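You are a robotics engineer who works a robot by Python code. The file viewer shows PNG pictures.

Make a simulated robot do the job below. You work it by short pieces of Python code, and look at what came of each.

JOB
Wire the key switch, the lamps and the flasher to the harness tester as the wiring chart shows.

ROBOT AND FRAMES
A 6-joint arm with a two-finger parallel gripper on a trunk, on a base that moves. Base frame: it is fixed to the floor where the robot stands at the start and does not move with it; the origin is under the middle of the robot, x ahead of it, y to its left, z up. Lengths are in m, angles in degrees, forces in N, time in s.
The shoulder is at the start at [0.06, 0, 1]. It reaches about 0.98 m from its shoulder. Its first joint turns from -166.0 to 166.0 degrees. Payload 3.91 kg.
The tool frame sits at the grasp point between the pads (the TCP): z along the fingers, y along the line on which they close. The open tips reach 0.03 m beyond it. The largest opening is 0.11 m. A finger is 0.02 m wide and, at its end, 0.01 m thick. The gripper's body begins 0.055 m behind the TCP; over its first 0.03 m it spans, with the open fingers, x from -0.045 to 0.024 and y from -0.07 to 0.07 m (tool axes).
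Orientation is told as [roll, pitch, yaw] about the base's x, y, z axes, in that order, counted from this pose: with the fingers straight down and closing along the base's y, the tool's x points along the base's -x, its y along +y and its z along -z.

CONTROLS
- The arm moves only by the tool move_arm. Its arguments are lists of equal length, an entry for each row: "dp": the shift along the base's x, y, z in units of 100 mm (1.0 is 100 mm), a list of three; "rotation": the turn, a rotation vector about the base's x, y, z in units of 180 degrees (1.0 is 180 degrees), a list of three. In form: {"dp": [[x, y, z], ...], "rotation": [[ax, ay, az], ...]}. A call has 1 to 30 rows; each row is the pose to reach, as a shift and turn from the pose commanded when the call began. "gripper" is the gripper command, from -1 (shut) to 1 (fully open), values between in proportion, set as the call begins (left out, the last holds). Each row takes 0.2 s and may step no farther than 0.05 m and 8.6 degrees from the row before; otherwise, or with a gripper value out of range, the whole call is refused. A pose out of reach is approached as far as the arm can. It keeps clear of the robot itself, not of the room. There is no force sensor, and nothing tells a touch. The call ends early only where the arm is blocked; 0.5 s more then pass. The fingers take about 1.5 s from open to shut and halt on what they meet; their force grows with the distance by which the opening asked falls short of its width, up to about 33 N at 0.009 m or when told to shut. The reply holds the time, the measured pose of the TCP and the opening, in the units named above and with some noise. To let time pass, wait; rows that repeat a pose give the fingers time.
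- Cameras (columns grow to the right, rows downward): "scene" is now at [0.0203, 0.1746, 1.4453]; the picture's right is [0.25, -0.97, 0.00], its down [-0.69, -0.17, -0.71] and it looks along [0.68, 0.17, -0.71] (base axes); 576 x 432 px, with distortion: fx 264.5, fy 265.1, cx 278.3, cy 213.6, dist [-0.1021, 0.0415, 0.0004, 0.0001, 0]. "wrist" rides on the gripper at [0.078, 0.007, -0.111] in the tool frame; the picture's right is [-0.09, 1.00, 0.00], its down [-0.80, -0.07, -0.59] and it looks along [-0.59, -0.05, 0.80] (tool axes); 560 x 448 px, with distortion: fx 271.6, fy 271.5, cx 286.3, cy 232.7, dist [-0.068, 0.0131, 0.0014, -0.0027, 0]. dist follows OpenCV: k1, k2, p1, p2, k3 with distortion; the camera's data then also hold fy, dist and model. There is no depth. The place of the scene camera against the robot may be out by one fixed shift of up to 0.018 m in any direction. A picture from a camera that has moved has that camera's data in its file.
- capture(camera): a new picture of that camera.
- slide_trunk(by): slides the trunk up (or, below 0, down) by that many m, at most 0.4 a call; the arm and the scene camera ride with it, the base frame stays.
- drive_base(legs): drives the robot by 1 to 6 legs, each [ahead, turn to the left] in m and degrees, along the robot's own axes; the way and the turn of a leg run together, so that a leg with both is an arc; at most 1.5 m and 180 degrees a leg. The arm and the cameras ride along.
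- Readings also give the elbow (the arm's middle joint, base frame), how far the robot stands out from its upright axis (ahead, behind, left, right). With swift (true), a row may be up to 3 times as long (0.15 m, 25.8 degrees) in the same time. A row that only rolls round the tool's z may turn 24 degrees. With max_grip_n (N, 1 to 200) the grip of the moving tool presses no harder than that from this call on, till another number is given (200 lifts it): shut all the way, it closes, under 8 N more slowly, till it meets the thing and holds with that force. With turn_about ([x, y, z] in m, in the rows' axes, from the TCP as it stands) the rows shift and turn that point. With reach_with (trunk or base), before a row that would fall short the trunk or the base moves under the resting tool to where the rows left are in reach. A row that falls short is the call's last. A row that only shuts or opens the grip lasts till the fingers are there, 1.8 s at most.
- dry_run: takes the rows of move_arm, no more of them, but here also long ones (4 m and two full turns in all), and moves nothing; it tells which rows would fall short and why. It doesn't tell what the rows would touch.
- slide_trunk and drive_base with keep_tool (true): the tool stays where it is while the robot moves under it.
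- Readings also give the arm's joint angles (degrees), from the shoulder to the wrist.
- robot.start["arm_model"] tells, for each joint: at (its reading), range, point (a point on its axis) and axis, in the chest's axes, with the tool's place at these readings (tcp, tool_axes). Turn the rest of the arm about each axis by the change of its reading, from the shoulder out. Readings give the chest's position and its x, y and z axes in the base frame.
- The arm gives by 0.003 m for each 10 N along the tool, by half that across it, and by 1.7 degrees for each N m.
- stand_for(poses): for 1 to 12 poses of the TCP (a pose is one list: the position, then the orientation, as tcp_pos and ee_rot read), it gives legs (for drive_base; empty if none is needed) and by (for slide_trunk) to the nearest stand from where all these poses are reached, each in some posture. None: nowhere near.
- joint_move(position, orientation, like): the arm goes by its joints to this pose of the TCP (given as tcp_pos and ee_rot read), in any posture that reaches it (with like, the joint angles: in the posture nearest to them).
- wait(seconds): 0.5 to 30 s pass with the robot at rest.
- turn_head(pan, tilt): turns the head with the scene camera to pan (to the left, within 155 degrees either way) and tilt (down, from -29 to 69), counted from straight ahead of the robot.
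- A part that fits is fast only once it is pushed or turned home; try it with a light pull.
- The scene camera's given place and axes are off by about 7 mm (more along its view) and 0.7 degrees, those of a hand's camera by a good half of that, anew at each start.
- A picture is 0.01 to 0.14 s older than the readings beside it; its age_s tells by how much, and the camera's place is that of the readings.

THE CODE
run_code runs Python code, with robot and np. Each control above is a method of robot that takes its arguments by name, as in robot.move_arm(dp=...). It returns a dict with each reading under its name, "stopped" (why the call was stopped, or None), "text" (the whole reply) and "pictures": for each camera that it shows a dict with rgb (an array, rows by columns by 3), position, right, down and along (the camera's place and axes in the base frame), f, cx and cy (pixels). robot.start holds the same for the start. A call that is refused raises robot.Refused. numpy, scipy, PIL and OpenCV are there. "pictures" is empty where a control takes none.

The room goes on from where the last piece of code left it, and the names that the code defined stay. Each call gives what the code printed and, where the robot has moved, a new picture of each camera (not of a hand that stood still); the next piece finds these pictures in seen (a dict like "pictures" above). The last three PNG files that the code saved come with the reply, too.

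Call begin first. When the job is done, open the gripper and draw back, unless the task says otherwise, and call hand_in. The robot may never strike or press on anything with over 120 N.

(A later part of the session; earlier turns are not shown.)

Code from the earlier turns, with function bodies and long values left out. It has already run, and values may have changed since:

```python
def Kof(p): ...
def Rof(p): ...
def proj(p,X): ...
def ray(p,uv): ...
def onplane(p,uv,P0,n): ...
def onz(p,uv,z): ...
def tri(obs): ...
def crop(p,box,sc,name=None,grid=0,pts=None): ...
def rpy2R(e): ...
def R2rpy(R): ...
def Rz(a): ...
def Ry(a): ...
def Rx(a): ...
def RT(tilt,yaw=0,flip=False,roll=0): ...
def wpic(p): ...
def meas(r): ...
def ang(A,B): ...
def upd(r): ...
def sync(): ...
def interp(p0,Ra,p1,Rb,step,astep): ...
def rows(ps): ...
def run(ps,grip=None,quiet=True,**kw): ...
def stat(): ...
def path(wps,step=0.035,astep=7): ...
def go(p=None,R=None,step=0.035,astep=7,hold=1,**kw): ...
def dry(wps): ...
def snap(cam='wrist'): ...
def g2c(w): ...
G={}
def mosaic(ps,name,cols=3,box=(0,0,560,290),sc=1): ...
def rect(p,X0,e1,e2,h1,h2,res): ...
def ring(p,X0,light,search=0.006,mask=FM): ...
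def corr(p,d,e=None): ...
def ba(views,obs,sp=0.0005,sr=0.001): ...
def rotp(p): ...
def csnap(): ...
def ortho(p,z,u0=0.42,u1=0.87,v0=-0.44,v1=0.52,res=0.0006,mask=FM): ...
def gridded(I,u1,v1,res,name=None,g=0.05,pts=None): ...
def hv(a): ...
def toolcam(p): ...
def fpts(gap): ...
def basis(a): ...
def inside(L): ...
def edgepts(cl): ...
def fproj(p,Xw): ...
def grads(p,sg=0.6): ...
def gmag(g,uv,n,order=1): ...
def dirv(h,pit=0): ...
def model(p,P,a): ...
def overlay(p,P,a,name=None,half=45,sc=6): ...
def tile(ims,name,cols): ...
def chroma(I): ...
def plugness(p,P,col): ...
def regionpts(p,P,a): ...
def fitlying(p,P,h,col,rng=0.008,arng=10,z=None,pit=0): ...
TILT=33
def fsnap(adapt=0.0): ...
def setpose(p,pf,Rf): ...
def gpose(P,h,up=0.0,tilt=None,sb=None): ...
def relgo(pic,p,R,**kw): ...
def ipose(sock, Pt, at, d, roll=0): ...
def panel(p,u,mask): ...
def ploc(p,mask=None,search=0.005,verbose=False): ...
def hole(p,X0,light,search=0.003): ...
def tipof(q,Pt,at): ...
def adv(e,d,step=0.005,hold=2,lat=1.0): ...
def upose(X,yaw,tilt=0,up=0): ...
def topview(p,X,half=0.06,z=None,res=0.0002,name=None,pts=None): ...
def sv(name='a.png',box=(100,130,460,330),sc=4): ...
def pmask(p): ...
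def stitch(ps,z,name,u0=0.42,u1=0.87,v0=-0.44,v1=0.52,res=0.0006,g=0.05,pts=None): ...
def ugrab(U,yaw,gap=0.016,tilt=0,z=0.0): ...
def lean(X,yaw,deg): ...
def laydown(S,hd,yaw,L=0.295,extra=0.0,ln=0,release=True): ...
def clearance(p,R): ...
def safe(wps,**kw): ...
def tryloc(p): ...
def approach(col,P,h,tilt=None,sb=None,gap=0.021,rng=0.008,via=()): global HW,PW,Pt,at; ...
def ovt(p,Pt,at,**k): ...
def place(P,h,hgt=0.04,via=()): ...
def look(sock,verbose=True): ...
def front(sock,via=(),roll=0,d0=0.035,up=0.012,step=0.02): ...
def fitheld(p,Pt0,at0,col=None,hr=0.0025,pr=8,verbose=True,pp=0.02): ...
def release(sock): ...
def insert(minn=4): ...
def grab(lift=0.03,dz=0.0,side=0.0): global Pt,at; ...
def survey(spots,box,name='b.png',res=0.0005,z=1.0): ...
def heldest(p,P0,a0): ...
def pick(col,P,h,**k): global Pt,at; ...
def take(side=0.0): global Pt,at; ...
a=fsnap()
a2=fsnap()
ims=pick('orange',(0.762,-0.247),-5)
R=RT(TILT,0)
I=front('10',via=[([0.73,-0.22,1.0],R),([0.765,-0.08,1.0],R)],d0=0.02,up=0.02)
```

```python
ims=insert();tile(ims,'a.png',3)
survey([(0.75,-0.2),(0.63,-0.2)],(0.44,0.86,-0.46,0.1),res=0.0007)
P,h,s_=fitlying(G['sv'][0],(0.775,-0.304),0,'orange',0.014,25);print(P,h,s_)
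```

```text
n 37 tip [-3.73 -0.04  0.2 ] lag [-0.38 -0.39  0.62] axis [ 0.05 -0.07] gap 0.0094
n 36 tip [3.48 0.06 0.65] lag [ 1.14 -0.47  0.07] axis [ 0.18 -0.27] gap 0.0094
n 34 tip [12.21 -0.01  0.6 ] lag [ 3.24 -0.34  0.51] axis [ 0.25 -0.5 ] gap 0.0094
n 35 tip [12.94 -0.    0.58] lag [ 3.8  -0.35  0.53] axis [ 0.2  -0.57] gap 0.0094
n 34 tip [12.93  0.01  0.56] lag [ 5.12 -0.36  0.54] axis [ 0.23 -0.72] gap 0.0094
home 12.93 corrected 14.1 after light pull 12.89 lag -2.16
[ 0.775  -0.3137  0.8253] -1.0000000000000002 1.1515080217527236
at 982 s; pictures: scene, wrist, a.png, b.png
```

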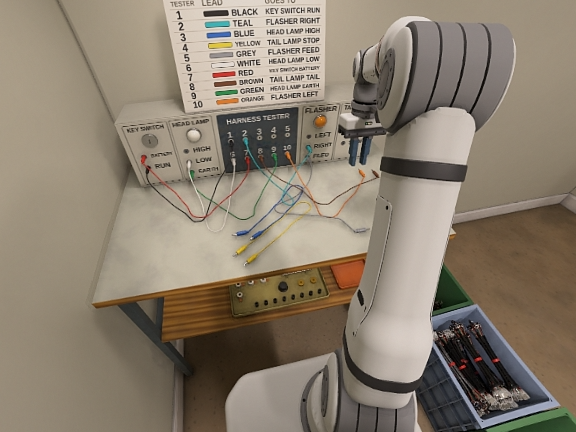

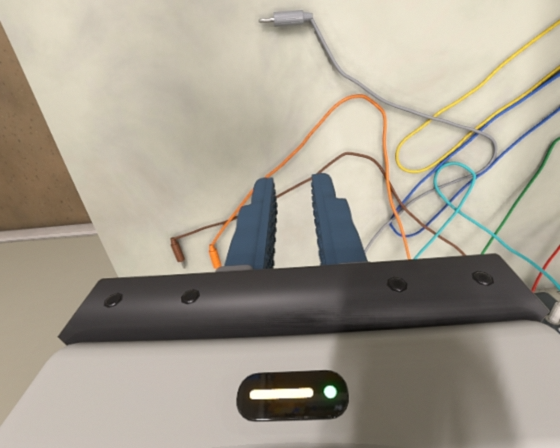

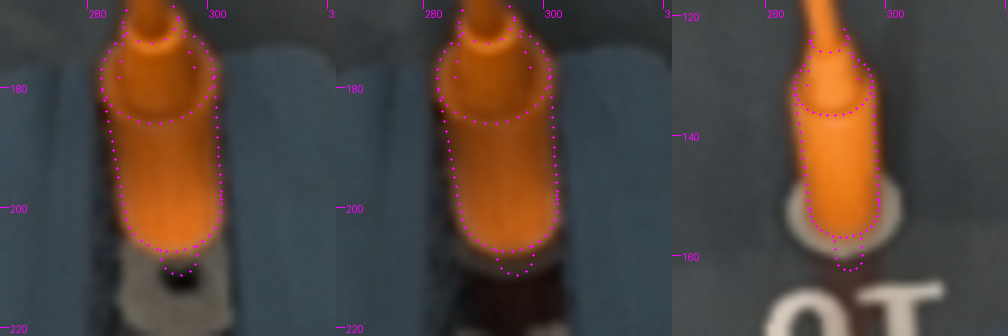

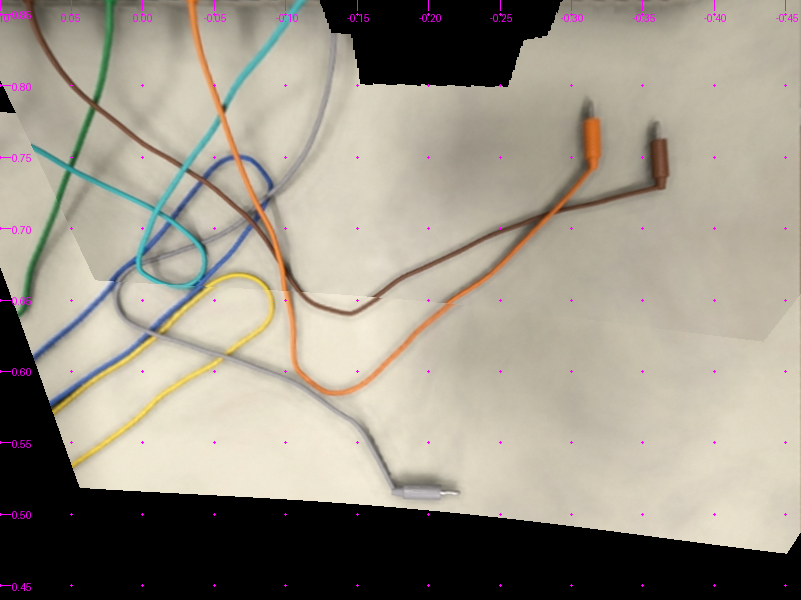

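```python
ims=pick('orange',(0.775,-0.3137),-1)
R=RT(TILT,0)
I=front('LEFT',via=[([0.73,-0.28,1.02],R),([0.73,-0.17,1.12],R),([0.755,-0.145,1.03],R)])
fitheld(fsnap(),*G['P0'])
tile(ims+[I],'a.png',3)
```

```text
{'wall': 0.737, 'panel': 0.109, 'table': 0.057}
hover [ 0.7737 -0.3132  0.8253] 2.0 1.27 n 14
low   [ 0.7741 -0.3135  0.8253] 2.0 1.16 n None
down  [ 0.7757 -0.3129  0.8253] 1.9 1.11 corner z 1.05 Pt [-12.4    0.2   39.79] [-0.8394 -0.0004  0.5435] n 0
gap 0.0095
held: dh mm 0.05 pitch 0.25 tip dz 0.2 s 5.94
held: dh mm 0.05 pitch 0.25 tip dz 0.2 s 5.94
  dh 0.05 -> Pt [-12.46  -0.25  39.81]
n 86 tip [-15.12   0.41  -0.15] lag [-0.2  -0.29  0.07] axis [-0.17  0.06] gap 0.0095
hole (array([ 0.    , -0.    , -0.0002]), 0.8482028841972351) q [14.3, 27.0, 0.0, 91.0, 15.1, 30.5, -25.1] {'wall': 0.565, 'panel': 0.029, 'table': 0.166}
held: dh mm 0.2 pitch 1.0 tip dz 0.79 s 6.23
at 996 s; pictures: scene, wrist, a.png
```

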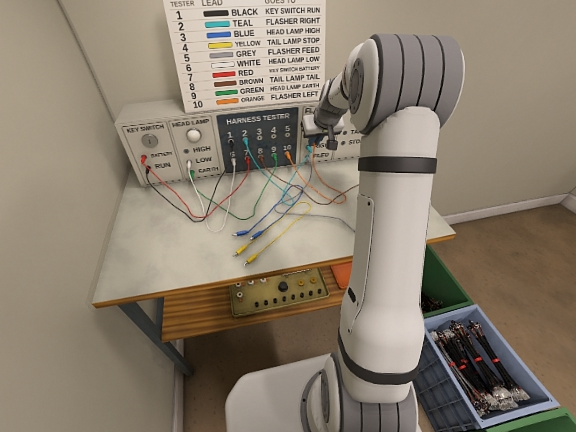

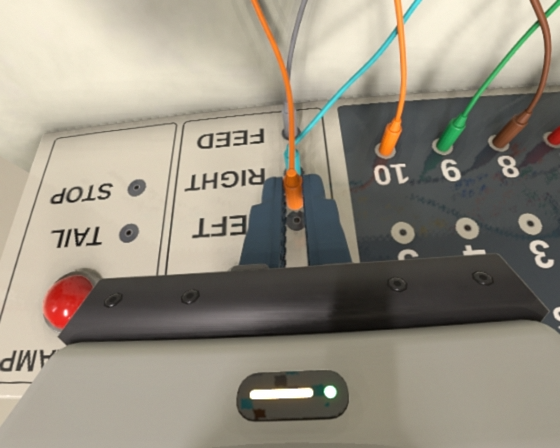

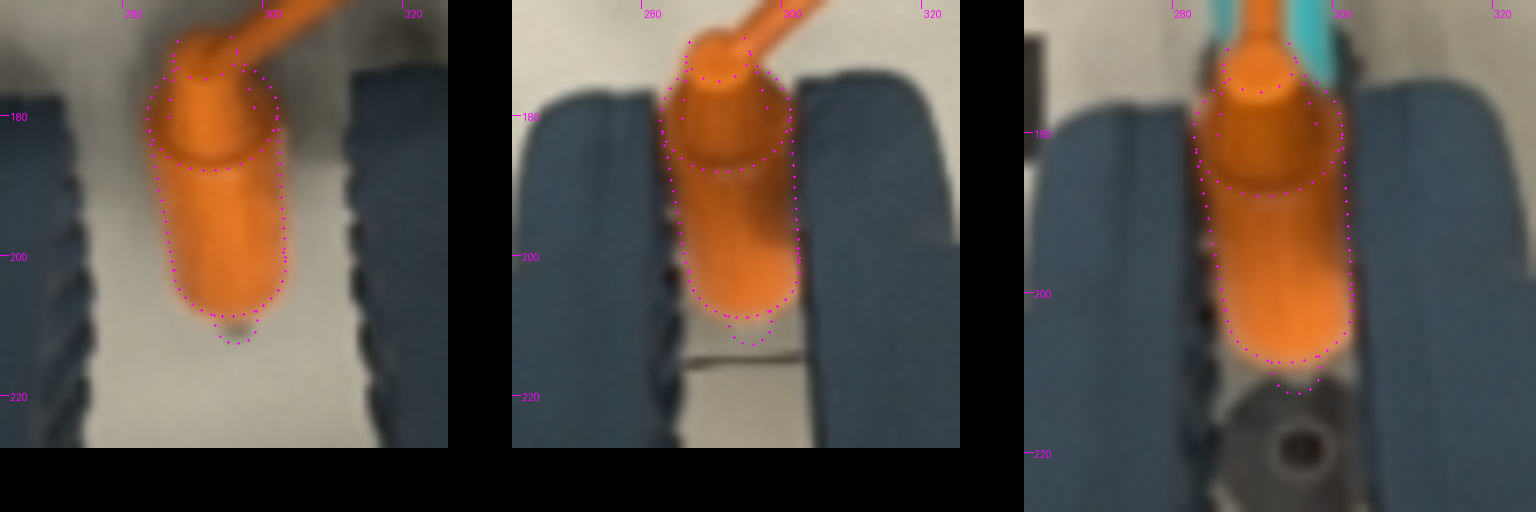

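```python
ims=insert();tile(ims,'a.png',3)
survey([(0.74,-0.25),(0.73,-0.04),(0.60,-0.12),(0.58,0.06)],(0.44,0.86,-0.42,0.24),res=0.0006,z=1.02)
```

```text
n 86 tip [-4.21  0.7  -0.54] lag [-0.52 -0.45  0.7 ] axis [-0.16  0.04] gap 0.0095
n 85 tip [-4.24 -0.4   0.18] lag [-0.29 -0.06  0.52] axis [-0.17  0.05] gap 0.0095
n 84 tip [ 4.62  0.01 -0.01] lag [ 0.09 -0.27  0.61] axis [-0.31 -0.09] gap 0.0095
n 86 tip [13.74 -0.06 -0.1 ] lag [ 3.18 -0.05  0.64] axis [-0.12 -0.41] gap 0.0095
n 86 tip [14.67 -0.06 -0.18] lag [ 3.56 -0.05  0.72] axis [-0.11 -0.58] gap 0.0095
n 86 tip [14.67 -0.06 -0.23] lag [ 4.86 -0.05  0.77] axis [-0.1 -0.7] gap 0.0095
home 14.67 corrected 14.18 after light pull 14.69 lag -2.22
at 1017 s; pictures: scene, wrist, a.png, b.png
```

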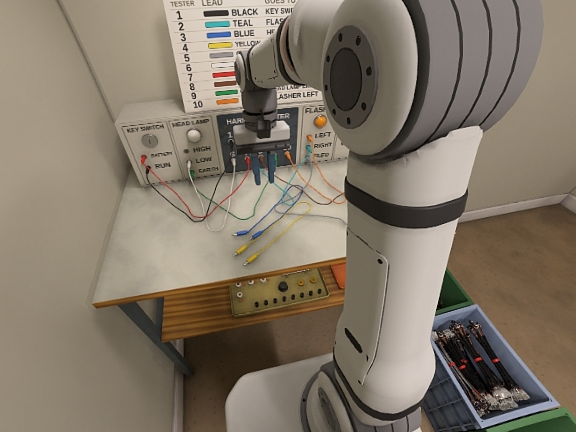

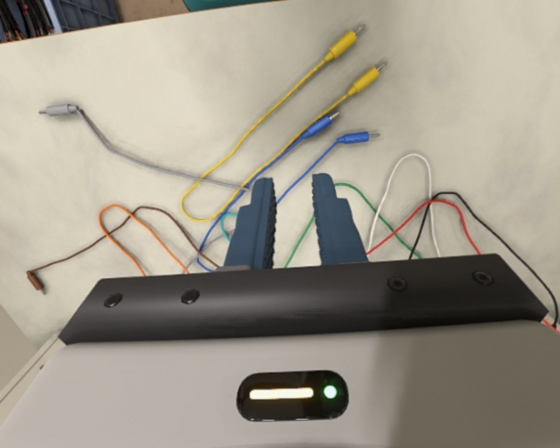

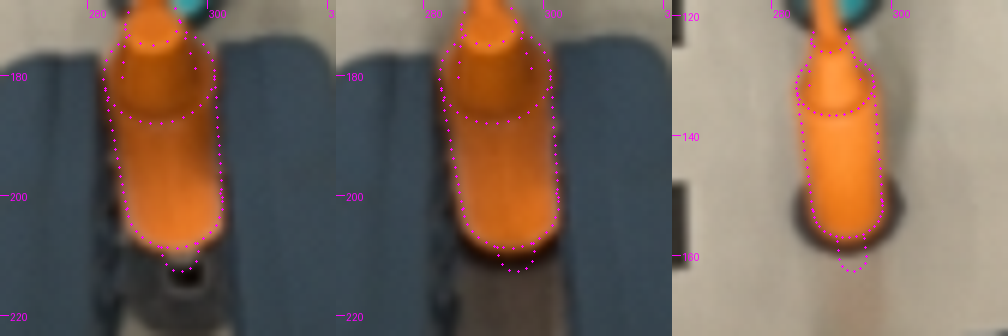

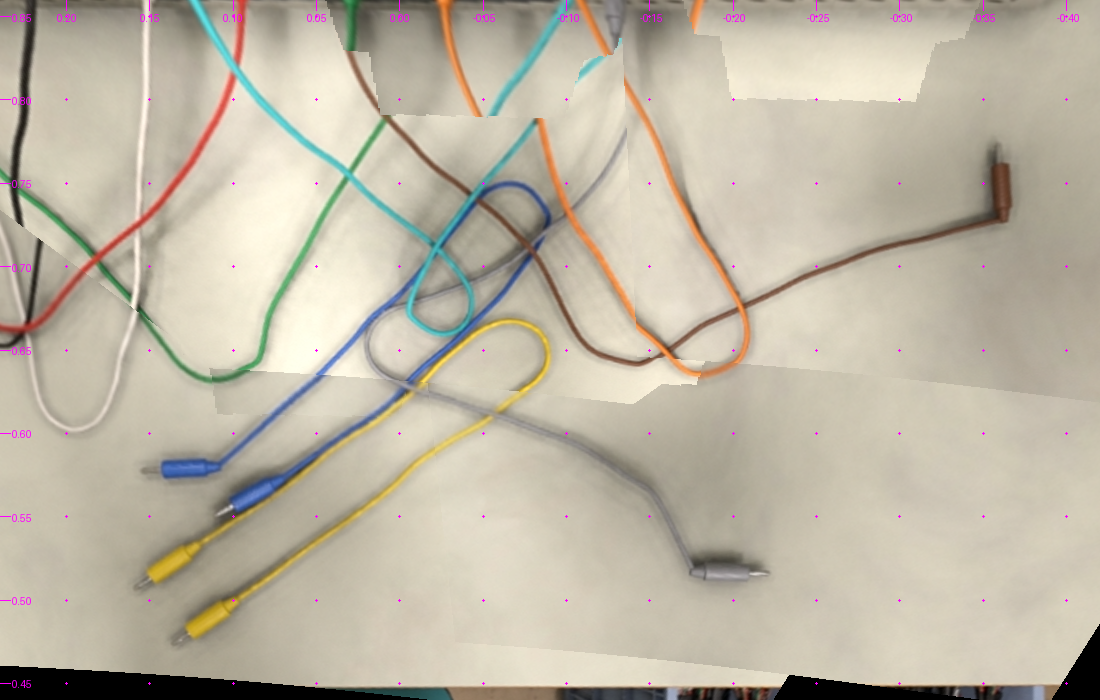

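```python
safe([([0.56,-0.12,1.0],RT(10,-70))],hold=0)
ims=pick('grey',(0.517,-0.208),-91)
I=front('5',via=[([0.54,-0.15,0.96],RT(TILT,-80)),([0.62,-0.08,1.02],RT(15,-45)),([0.70,-0.067,1.04],RT(TILT,-5)),([0.75,-0.067,1.02],RT(TILT,0))])
fitheld(fsnap(),*G['P0'])
tile(ims+[I],'a.png',3)
```

```text
{'wall': 0.503, 'panel': 0.266, 'table': 0.057}
hover [ 0.5164 -0.2068  0.8253] -91.5 0.82 n None
low   [ 0.5164 -0.2068  0.8253] -91.6 0.75 n None
down  [ 0.5163 -0.2081  0.8253] -91.3 0.78 corner z 0.68 Pt [-12.16   0.02  39.25] [-0.8385  0.003   0.5449] n 0
gap 0.0096
held: dh mm 0.15 pitch -0.25 tip dz 0.0 s 4.24
held: dh mm 0.15 pitch -0.25 tip dz 0.0 s 4.24
  dh 0.15 -> Pt [-12.34  -0.25  39.31]
n 75 tip [-15.12  -0.19  -0.53] lag [0.06 0.18 0.6 ] axis [-0.27 -0.41] gap 0.0096
hole (array([ 0.    , -0.    , -0.0002]), 0.8869140148162842) q [6.8, 24.6, 0.0, 92.3, 6.8, 30.7, -11.3] {'wall': 0.492, 'panel': 0.028, 'table': 0.181}
held: dh mm -0.25 pitch 1.5 tip dz 0.64 s 4.38
at 1035 s; pictures: scene, wrist, a.png
```

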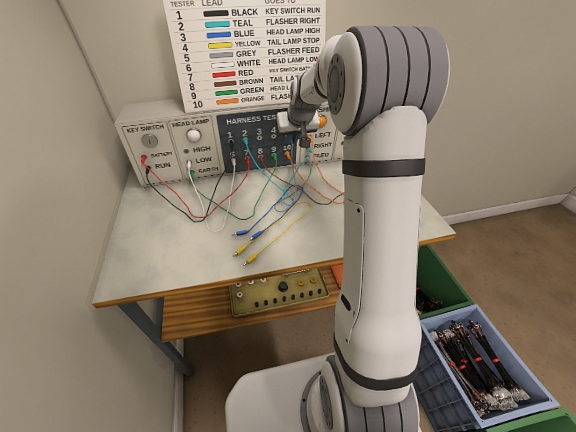

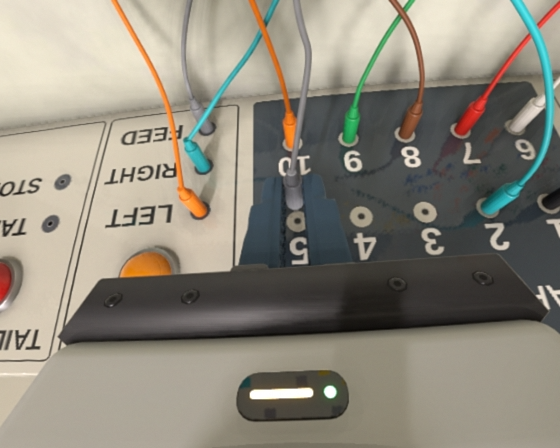

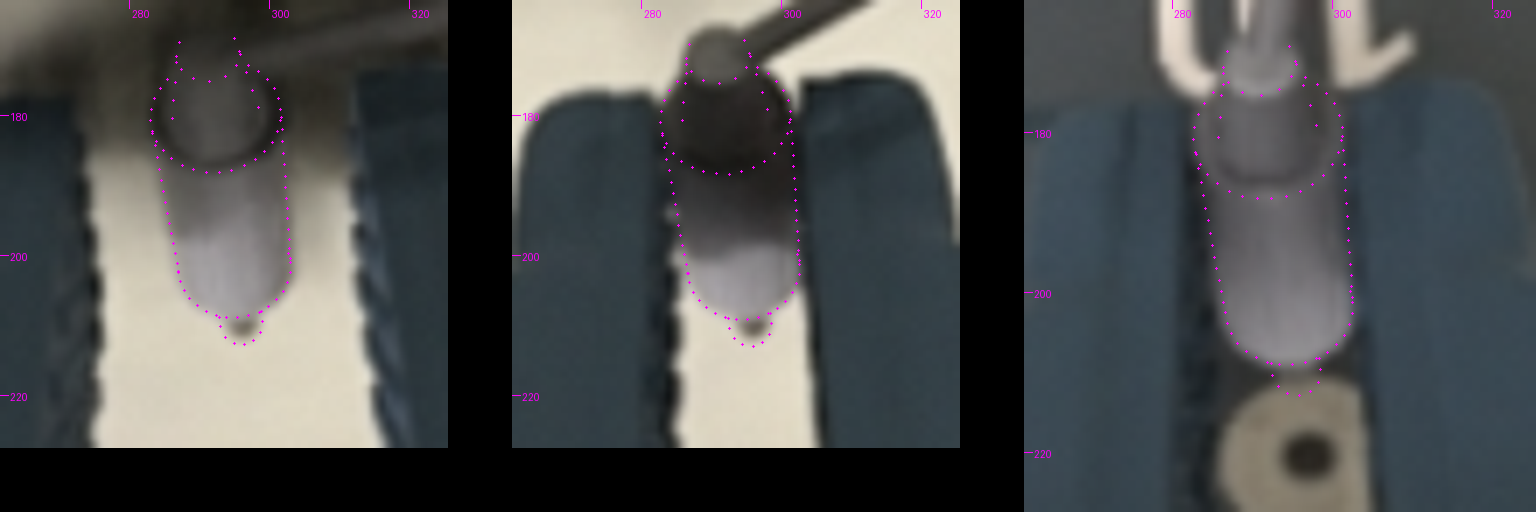

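```python
ims=insert();tile(ims,'a.png',3)
survey([(0.72,-0.04),(0.58,-0.06),(0.56,0.12)],(0.44,0.80,-0.25,0.24),res=0.0005,z=1.02)
for P_,h_ in(((0.5144,0.1489),125),((0.4817,0.1263),124)): print(fitlying(G['sv'][-1],P_,h_,'yellow'))
for P_,h_ in(((0.578,0.141),92),((0.555,0.10),120)): print(fitlying(G['sv'][-1],P_,h_,'blue'))
```

```text
n 70 tip [-3.92  0.03  0.36] lag [-0.21 -0.06  0.11] axis [-0.27 -0.43] gap 0.0096
n 69 tip [ 4.03 -0.05 -0.03] lag [0.76 0.   0.32] axis [-0.24 -0.42] gap 0.0096
n 62 tip [14.21 -0.11 -0.06] lag [2.85 0.02 0.19] axis [-0.18 -0.83] gap 0.0096
n 62 tip [14.73 -0.09 -0.09] lag [3.63 0.01 0.23] axis [-0.19 -0.95] gap 0.0096
n 61 tip [14.74 -0.1  -0.13] lag [4.92 0.01 0.26] axis [-0.15 -1.13] gap 0.0096
home 14.74 corrected 14.47 after light pull 14.74 lag -2.2
(array([0.5142, 0.1489, 0.8253]), np.float64(125.0), np.float64(1.102813997620169))
(array([0.4813, 0.1261, 0.8253]), np.float64(125.05), np.float64(1.1312974370067992))
(array([0.579 , 0.142 , 0.8253]), np.float64(93.0), np.float64(1.0069234703617682))
(array([0.5567, 0.1002, 0.8253]), np.float64(119.55), np.float64(1.068838277372424))
at 1054 s; pictures: scene, wrist, a.png, b.png
```

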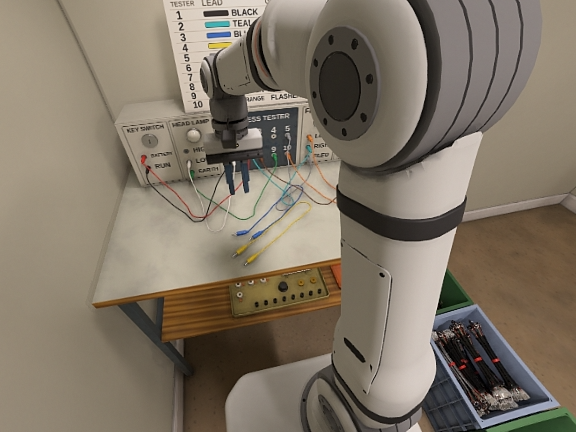

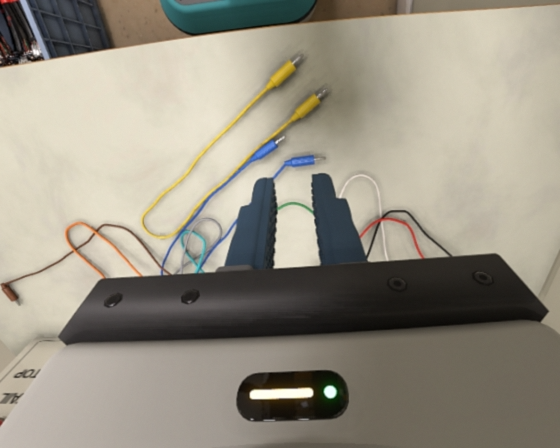

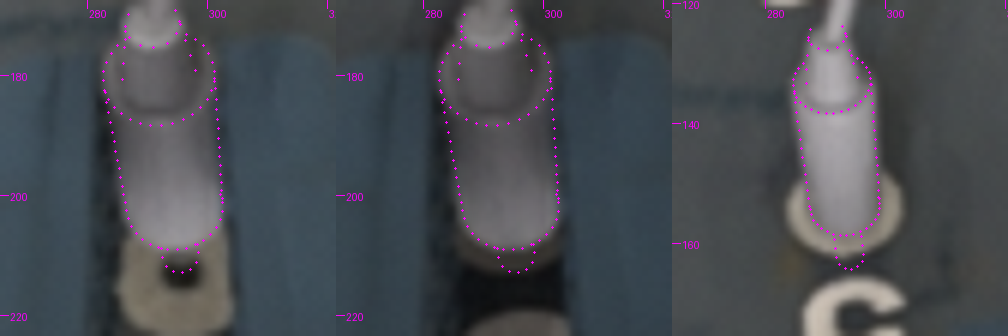

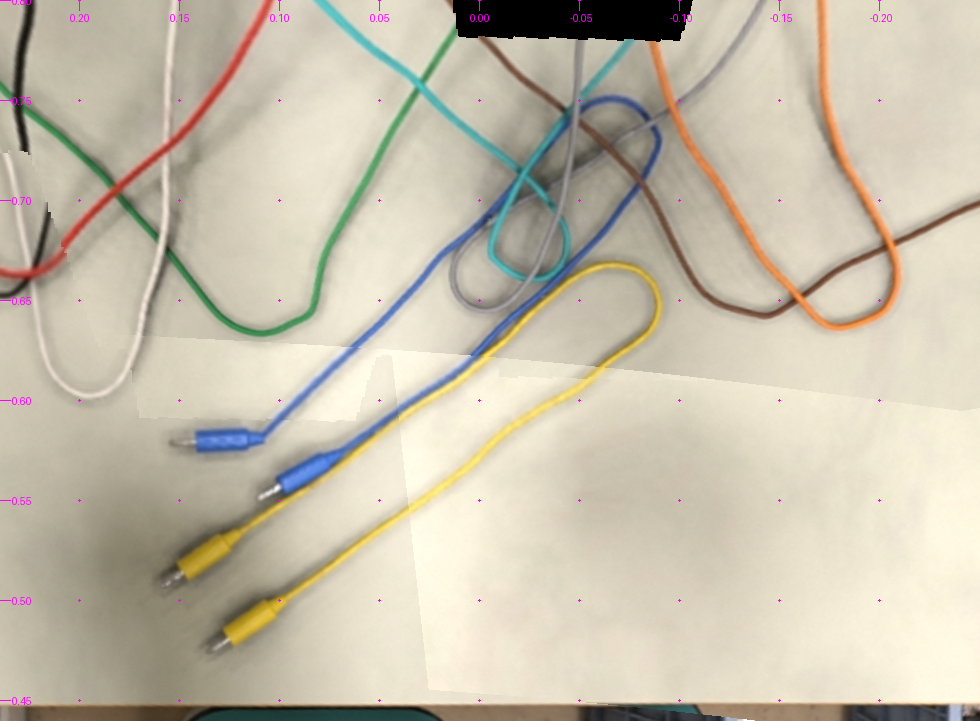

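```python
safe([([0.53,0.12,1.0],RT(5,100))],hold=0)
ims=pick('yellow',(0.5142,0.1489),125)
safe([([0.55,0.09,0.98],RT(25,115)),([0.60,0.02,1.05],RT(12,60))],step=0.02,astep=5,hold=0)
I=front('4',via=[([0.68,-0.02,1.06],RT(25,10)),([0.75,-0.02,1.03],RT(TILT,0))])
fitheld(fsnap(),*G['P0'])
tile(ims+[I],'a.png',3)
```

```text
{'wall': 0.337, 'panel': 0.201, 'table': 0.057}
hover [0.5154 0.1483 0.8253] 124.4 1.11 n None
low   [0.5157 0.1485 0.8253] 124.2 1.11 n None
down  [0.5151 0.1483 0.8253] 124.8 1.14 corner z 1.63 Pt [-10.97   0.4   39.61] [-0.8384  0.0101  0.545 ] n 0
gap 0.0095
held: dh mm 0.55 pitch -0.75 tip dz 0.1 s 6.98
held: dh mm 0.55 pitch -0.75 tip dz 0.1 s 6.98
  dh 0.4 -> Pt [-11.43  -0.25  39.77]
n 51 tip [-14.43   0.71  -0.13] lag [-0.36 -0.61  0.05] axis [0.06 0.06] gap 0.0092
hole (array([ 0.    , -0.    , -0.0002]), 0.8942988514900208) q [2.0, 24.1, 0.0, 93.1, 2.2, 29.7, -3.6] {'wall': 0.446, 'panel': 0.028, 'table': 0.181}
held: dh mm 0.2 pitch 2.75 tip dz 1.83 s 7.04
at 1075 s; pictures: scene, wrist, a.png
```

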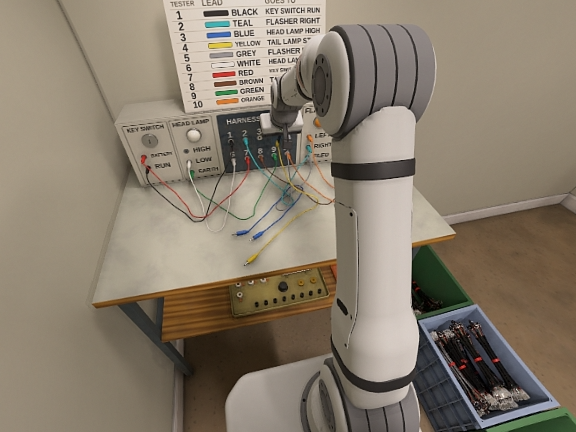

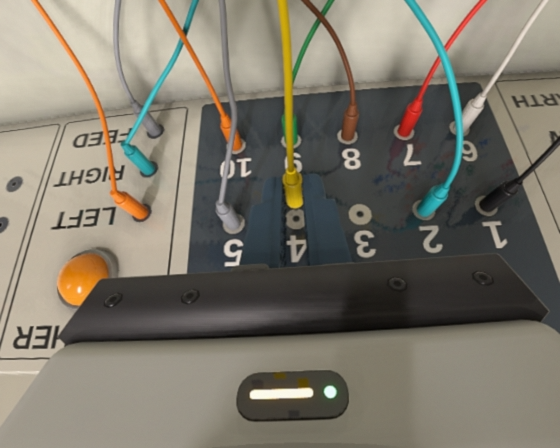

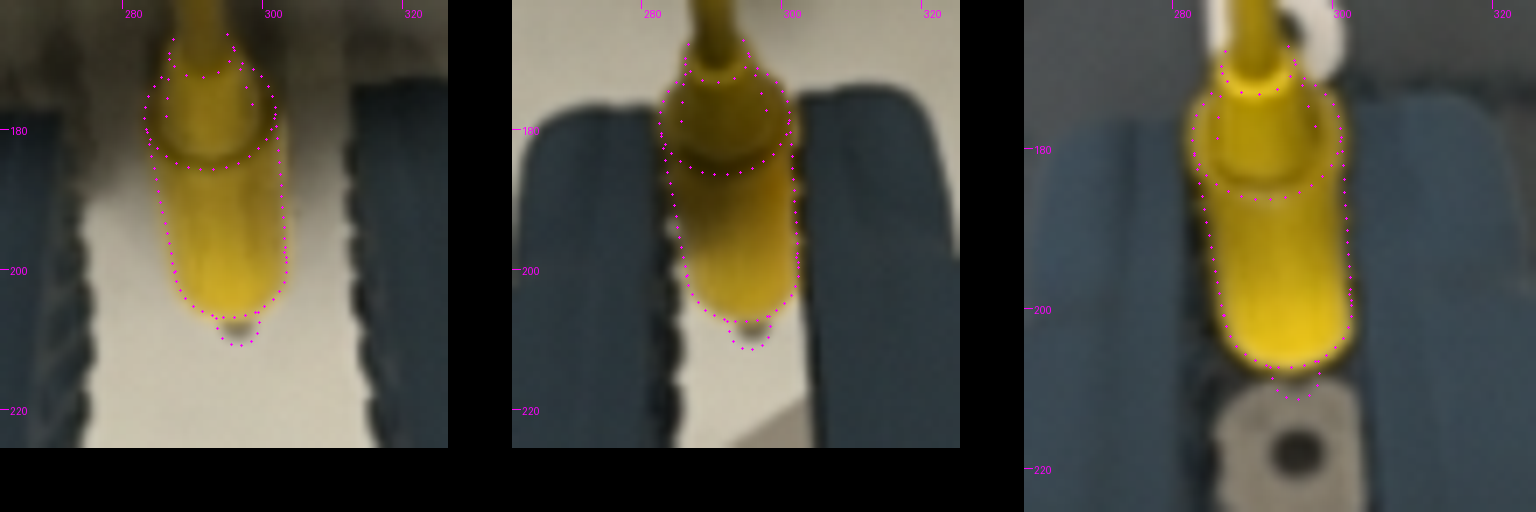

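```python
ims=insert();tile(ims,'b.png',3)
safe([([0.62,0.03,1.05],RT(10,30))],hold=0)
safe([([0.51,0.11,1.0],RT(5,100))],hold=0)
ims=approach('yellow',(0.4813,0.1261),125)
tile(ims,'a.png',2)
```

```text
n 50 tip [-3.82 -0.22  0.08] lag [ 0.18 -0.45 -0.42] axis [0.07 0.09] gap 0.0092
n 48 tip [ 4.09 -0.06  0.05] lag [ 1.09 -0.5  -0.44] axis [0.13 0.  ] gap 0.0092
n 45 tip [13.98 -0.    0.09] lag [ 3.29 -0.52 -0.47] axis [ 0.13 -0.43] gap 0.0092
n 45 tip [14.57 -0.    0.07] lag [ 4.01 -0.51 -0.45] axis [ 0.07 -0.5 ] gap 0.0092
n 45 tip [14.59 -0.02  0.01] lag [ 5.28 -0.49 -0.39] axis [ 0.06 -0.68] gap 0.0096
home 14.59 corrected 14.62 after light pull 14.57 lag -2.18
{'wall': 0.36, 'panel': 0.234, 'table': 0.057}
hover [0.4858 0.1272 0.8253] 124.4 1.16 n None
low   [0.485  0.1277 0.8253] 124.7 1.11 n None
at 1098 s; pictures: scene, wrist, b.png, a.png
```

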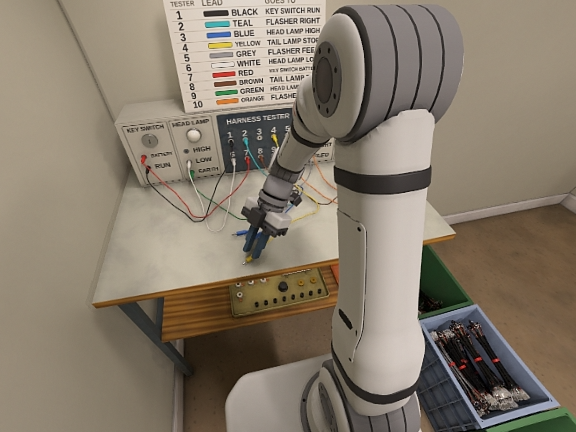

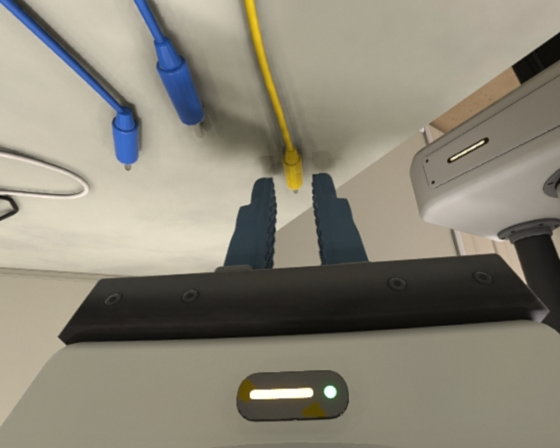

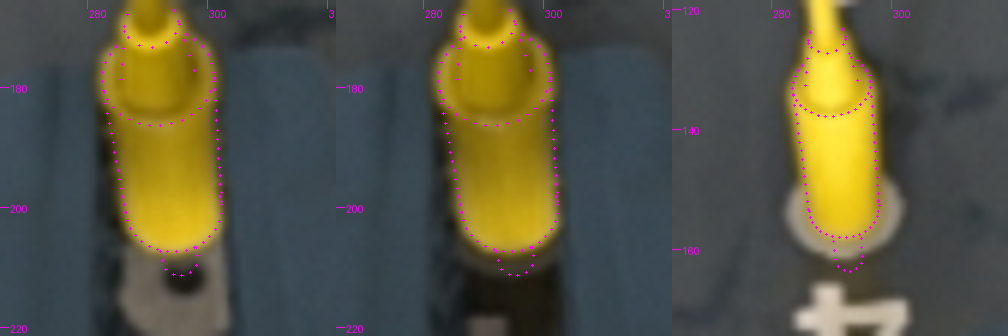

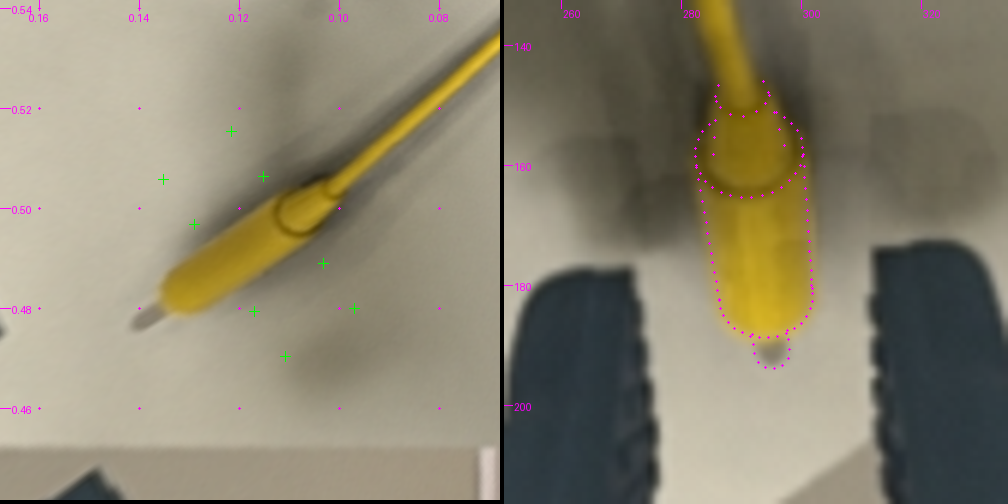

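```python
ims=take()
safe([([0.54,0.06,0.98],RT(25,115)),([0.61,-0.06,1.08],RT(12,60))],step=0.02,astep=5,hold=0)
I=front('STOP',via=[([0.68,-0.2,1.10],RT(25,10)),([0.75,-0.27,0.99],RT(TILT,0))])
fitheld(fsnap(),*G['P0'])
tile(ims+[I],'a.png',3)
```

```text
down  [0.4848 0.1286 0.8253] 124.6 1.1 corner z 0.88 Pt [-11.61  -0.24  39.09] [-0.8391  0.0025  0.5439] n 0
gap 0.0096
held: dh mm 0.7 pitch 0.25 tip dz 0.85 s 6.43
held: dh mm 0.7 pitch 0.25 tip dz 0.85 s 6.43
  dh 0.65 -> Pt [-12.37  -0.25  39.36]
n 35 tip [-14.4   -0.24  -0.33] lag [-0.77  0.    0.38] axis [-0.04  0.04] gap 0.0096
hole (array([ 0.    , -0.0002, -0.    ]), 0.9298046827316284) q [26.4, 35.7, 0.0, 83.0, 25.8, 33.9, -44.3] {'wall': 0.696, 'panel': 0.029, 'table': 0.126}
held: dh mm 0.2 pitch 2.25 tip dz 1.53 s 6.5
at 1113 s; pictures: scene, wrist, a.png
```

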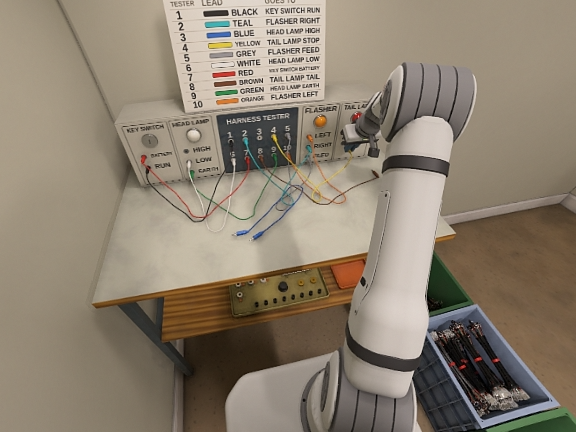

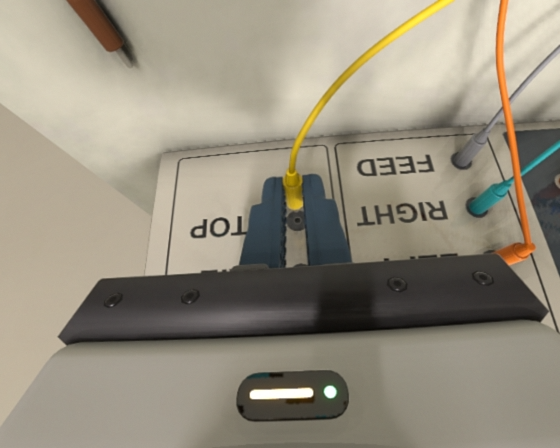

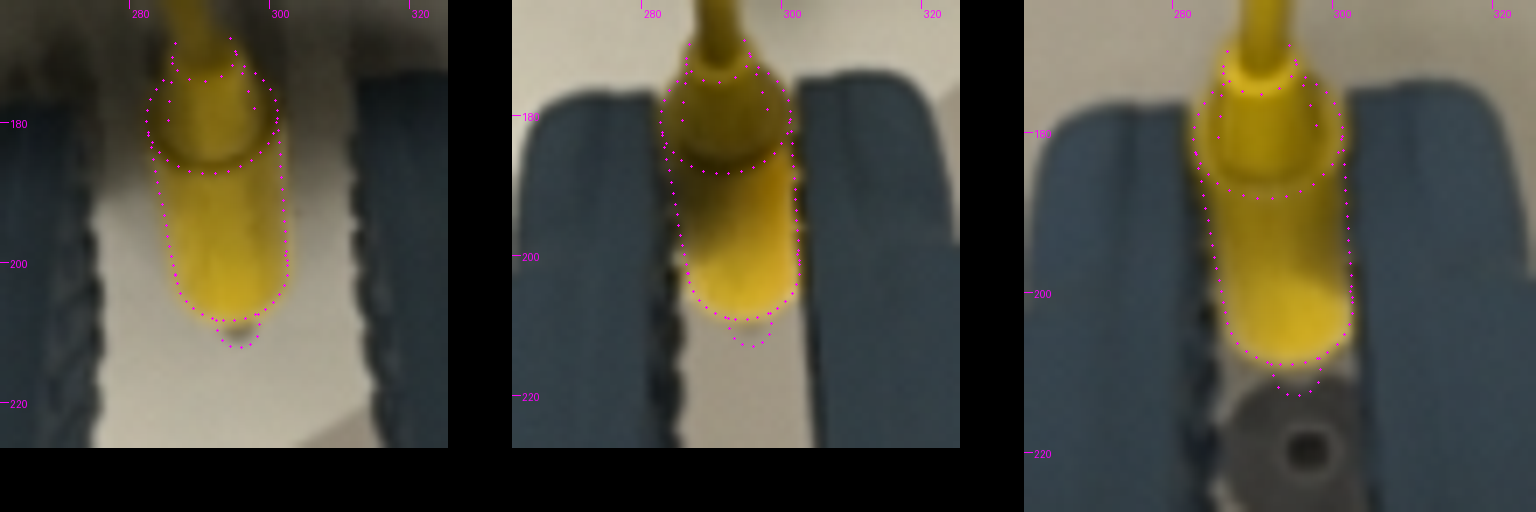

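```python
ims=insert();tile(ims,'b.png',3)
ims=approach('brown',(0.761,-0.36),3)
tile(ims,'a.png',2)
```

```text
n 36 tip [-3.69 -0.32 -0.69] lag [-0.41  0.35  1.21] axis [-0.04 -0.06] gap 0.0096
n 37 tip [-3.58  0.26  0.85] lag [-0.83  0.09  0.36] axis [-0.04 -0.05] gap 0.0096
n 37 tip [-4.43  0.31 -0.44] lag [-0.4  -0.23  0.8 ] axis [-0.06 -0.01] gap 0.0096
n 37 tip [ 4.72 -0.09 -0.28] lag [-0.12  0.02  0.86] axis [-0.12 -0.2 ] gap 0.0096
n 40 tip [14.69 -0.09 -0.19] lag [ 2.69 -0.16  0.72] axis [-0.13 -0.45] gap 0.0096
n 40 tip [15.65 -0.09 -0.19] lag [ 3.03 -0.15  0.73] axis [-0.09 -0.45] gap 0.0096
n 40 tip [15.65 -0.09 -0.23] lag [ 4.33 -0.15  0.76] axis [-0.07 -0.67] gap 0.0096
home 15.65 corrected 15.17 after light pull 15.65 lag -2.2
{'wall': 0.787, 'panel': 0.122, 'table': 0.057}
hover [ 0.7599 -0.3594  0.8253] 3.8 1.24 n 10
low   [ 0.7614 -0.36    0.8253] 3.7 1.1 n None
at 1131 s; pictures: scene, wrist, b.png, a.png
```

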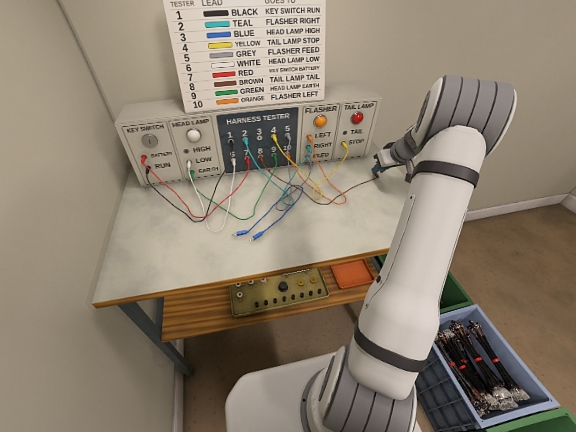

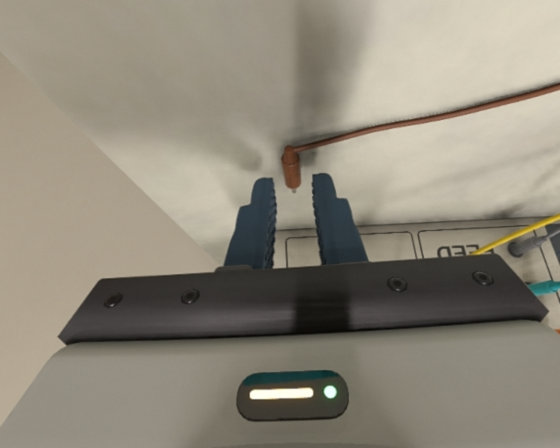

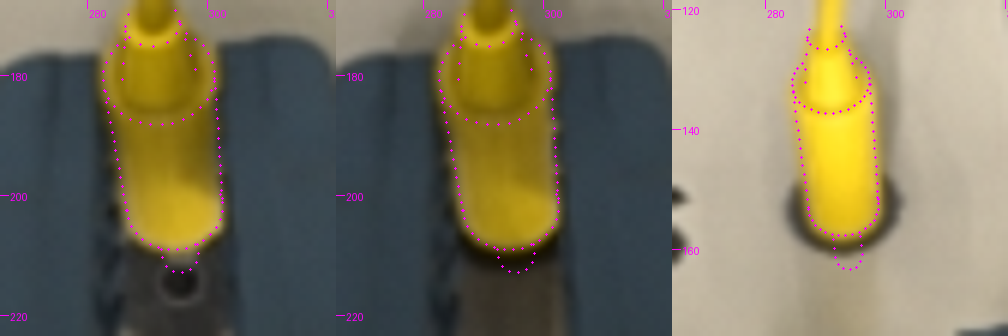

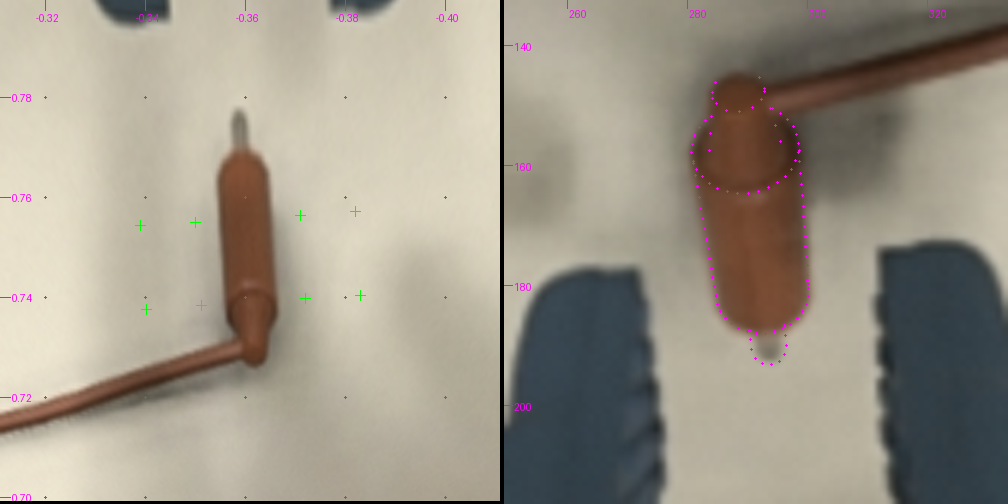

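```python
ims=take()
I=front('TAIL',via=[([0.735,-0.33,0.96],RT(TILT,0)),([0.75,-0.285,0.98],RT(TILT,0))],step=0.012)
fitheld(fsnap(),*G['P0'])
tile(ims+[I],'a.png',3)
```

```text
down  [ 0.7605 -0.3592  0.8253] 4.0 1.01 corner z -0.02 Pt [-10.65   0.21  37.43] [-0.8387  0.002   0.5446] n 0
gap 0.0093
held: dh mm 0.65 pitch -1.5 tip dz -0.24 s 5.86
held: dh mm 0.65 pitch -1.5 tip dz -0.24 s 5.86
  dh -0.0 -> Pt [-10.65  -0.25  37.43]
n 56 tip [-14.89   0.76  -1.1 ] lag [-0.11 -0.43  1.12] axis [ 0.18 -0.13] gap 0.0093
hole (array([ 0.    , -0.    , -0.0002]), 0.8845669031143188) q [26.2, 33.9, 0.0, 79.8, 22.7, 38.4, -40.8] {'wall': 0.695, 'panel': 0.026, 'table': 0.165}
held: dh mm -0.05 pitch 0.5 tip dz 0.25 s 5.44
at 1140 s; pictures: scene, wrist, a.png
```

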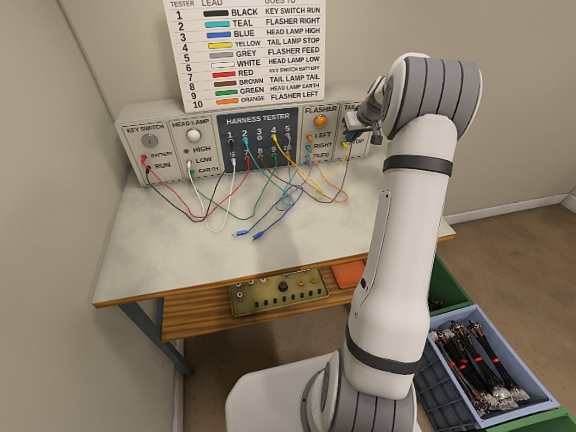

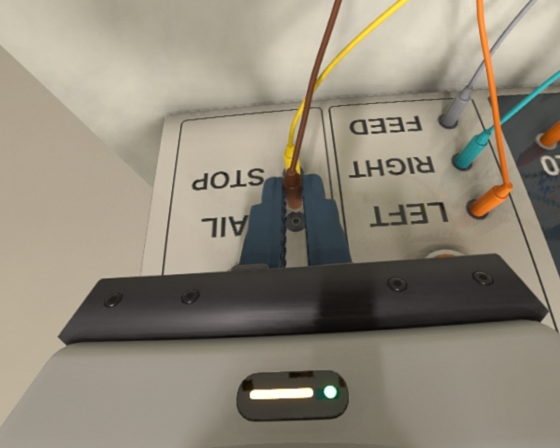

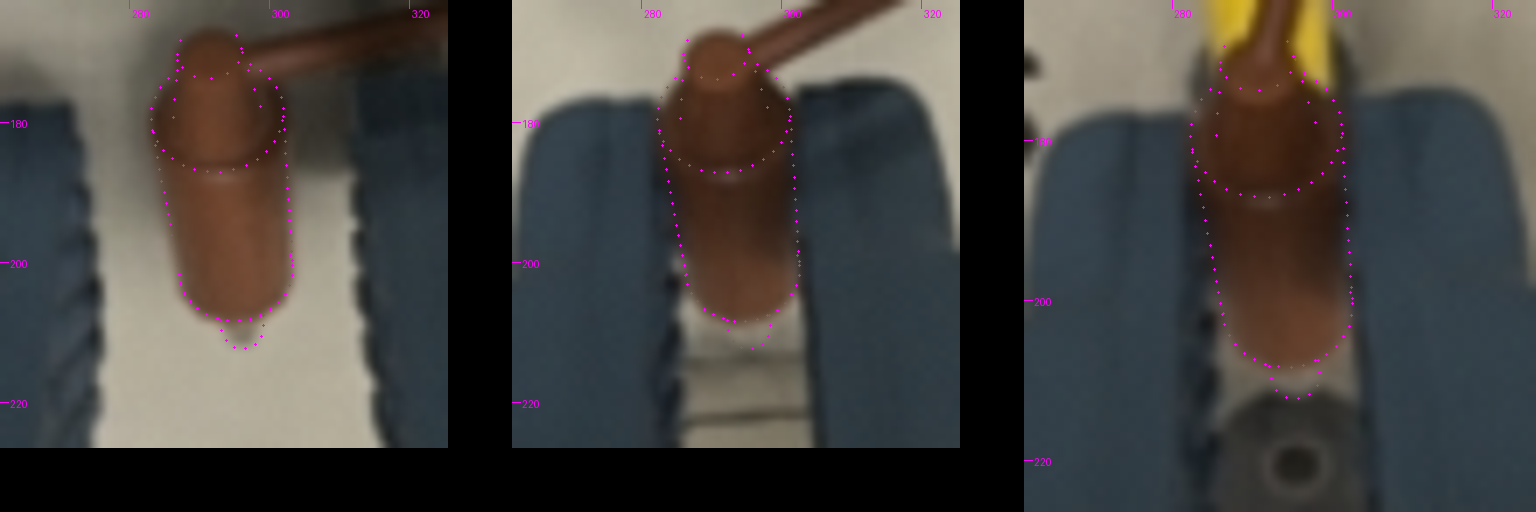

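```python
ims=insert();tile(ims,'a.png',3)
safe([([0.70,-0.2,1.04],RT(15))],hold=0)
survey([(0.72,0.0),(0.58,0.03)],(0.48,0.80,-0.2,0.24),res=0.0005,z=1.02)
for P_,h_ in(((0.579,0.141),92),((0.555,0.10),120)): print(fitlying(G['sv'][-1],P_,h_,'blue',0.012,20))
```

```text
n 57 tip [-3.45  0.05 -0.  ] lag [-0.62  0.14  0.72] axis [ 0.17 -0.17] gap 0.0093
n 57 tip [ 3.46 -0.05  0.07] lag [0.92 0.22 0.65] axis [ 0.24 -0.2 ] gap 0.0093
n 58 tip [13.83 -0.07  0.  ] lag [2.6  0.19 0.76] axis [ 0.29 -0.55] gap 0.0093
n 59 tip [13.88 -0.05 -0.04] lag [3.85 0.16 0.81] axis [ 0.24 -0.7 ] gap 0.0093
home 13.88 corrected 13.8 after light pull 13.9 lag -2.22
(array([0.5787, 0.1413, 0.8253]), np.float64(94.45), np.float64(1.0780937253903917))
(array([0.5541, 0.0989, 0.8253]), np.float64(118.95), np.float64(0.9709728725542648))
at 1157 s; pictures: scene, wrist, a.png, b.png
```

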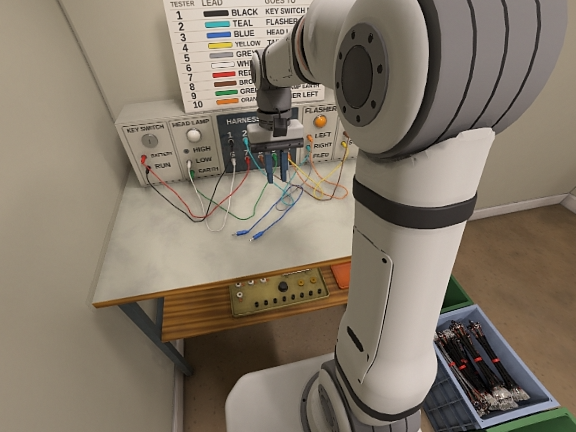

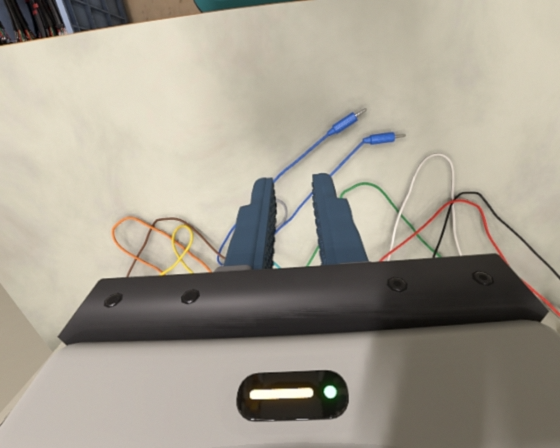

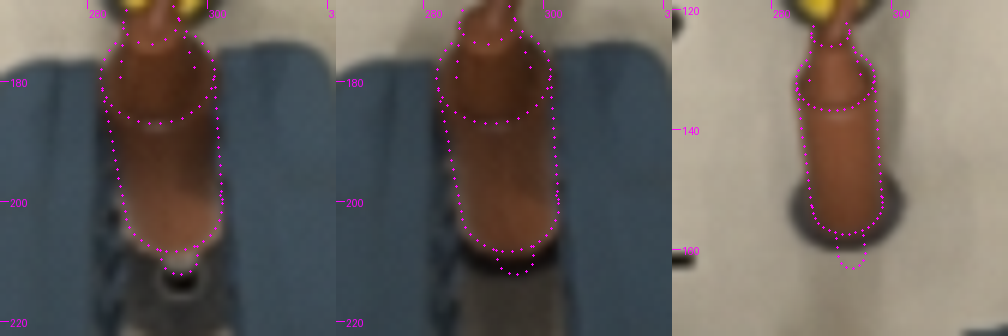

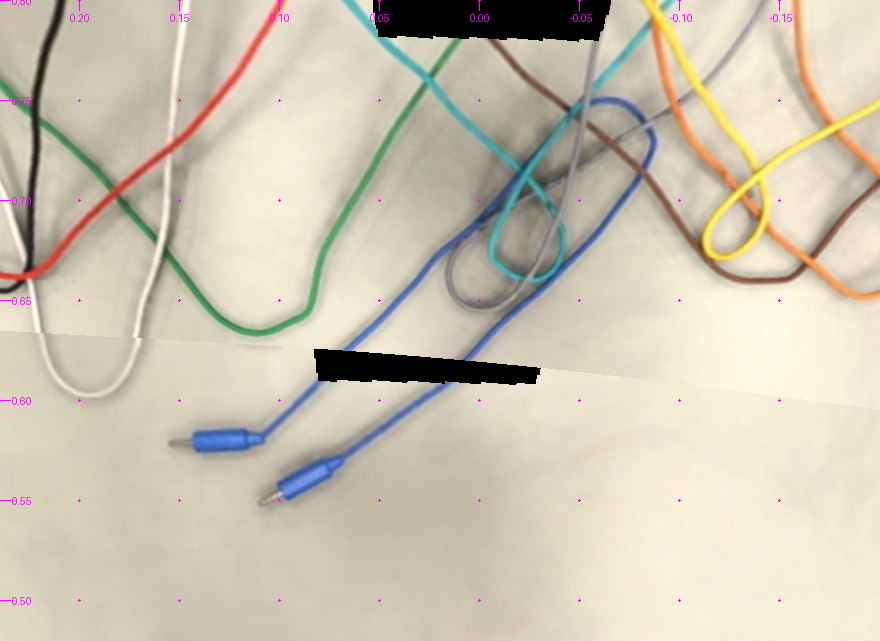

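```python
safe([([0.575,0.11,1.0],RT(10,80))],hold=0)
ims=pick('blue',(0.5787,0.1413),94)
safe([([0.575,0.16,0.93],RT(TILT,90)),([0.58,0.27,0.95],RT(TILT,70))],step=0.012,astep=4,hold=1)
I=front('HIGH',via=[([0.66,0.27,1.01],RT(TILT,25)),([0.74,0.26,1.02],RT(TILT,0))],step=0.012)
fitheld(fsnap(),*G['P0'])
tile(ims+[I],'a.png',3)
```

```text
{'wall': 0.382, 'panel': 0.198, 'table': 0.057}
hover [0.5796 0.142  0.8253] 93.0 1.04 n None
low   [0.5804 0.142  0.8253] 93.2 1.02 n None
down  [0.5801 0.1422 0.8253] 92.8 1.01 corner z 0.94 Pt [-11.25  -0.54  38.95] [-0.8388 -0.009   0.5443] n 0
gap 0.0097
held: dh mm 0.15 pitch -0.5 tip dz -0.15 s 6.93
held: dh mm 0.15 pitch -0.5 tip dz -0.15 s 6.93
  dh 0.15 -> Pt [-11.43  -0.25  39.01]
n 60 tip [-14.7   -0.58  -0.74] lag [-0.29  0.38  0.6 ] axis [-0.01 -0.26] gap 0.0097
hole (array([ 0.    ,  0.0002, -0.0002]), 0.8870272040367126) q [-25.6, 33.0, 0.0, 81.1, -23.0, 37.6, 40.4] {'wall': 0.166, 'panel': 0.027, 'table': 0.166}
held: dh mm 0.3 pitch -0.75 tip dz -0.15 s 5.68
at 1181 s; pictures: scene, wrist, a.png
```

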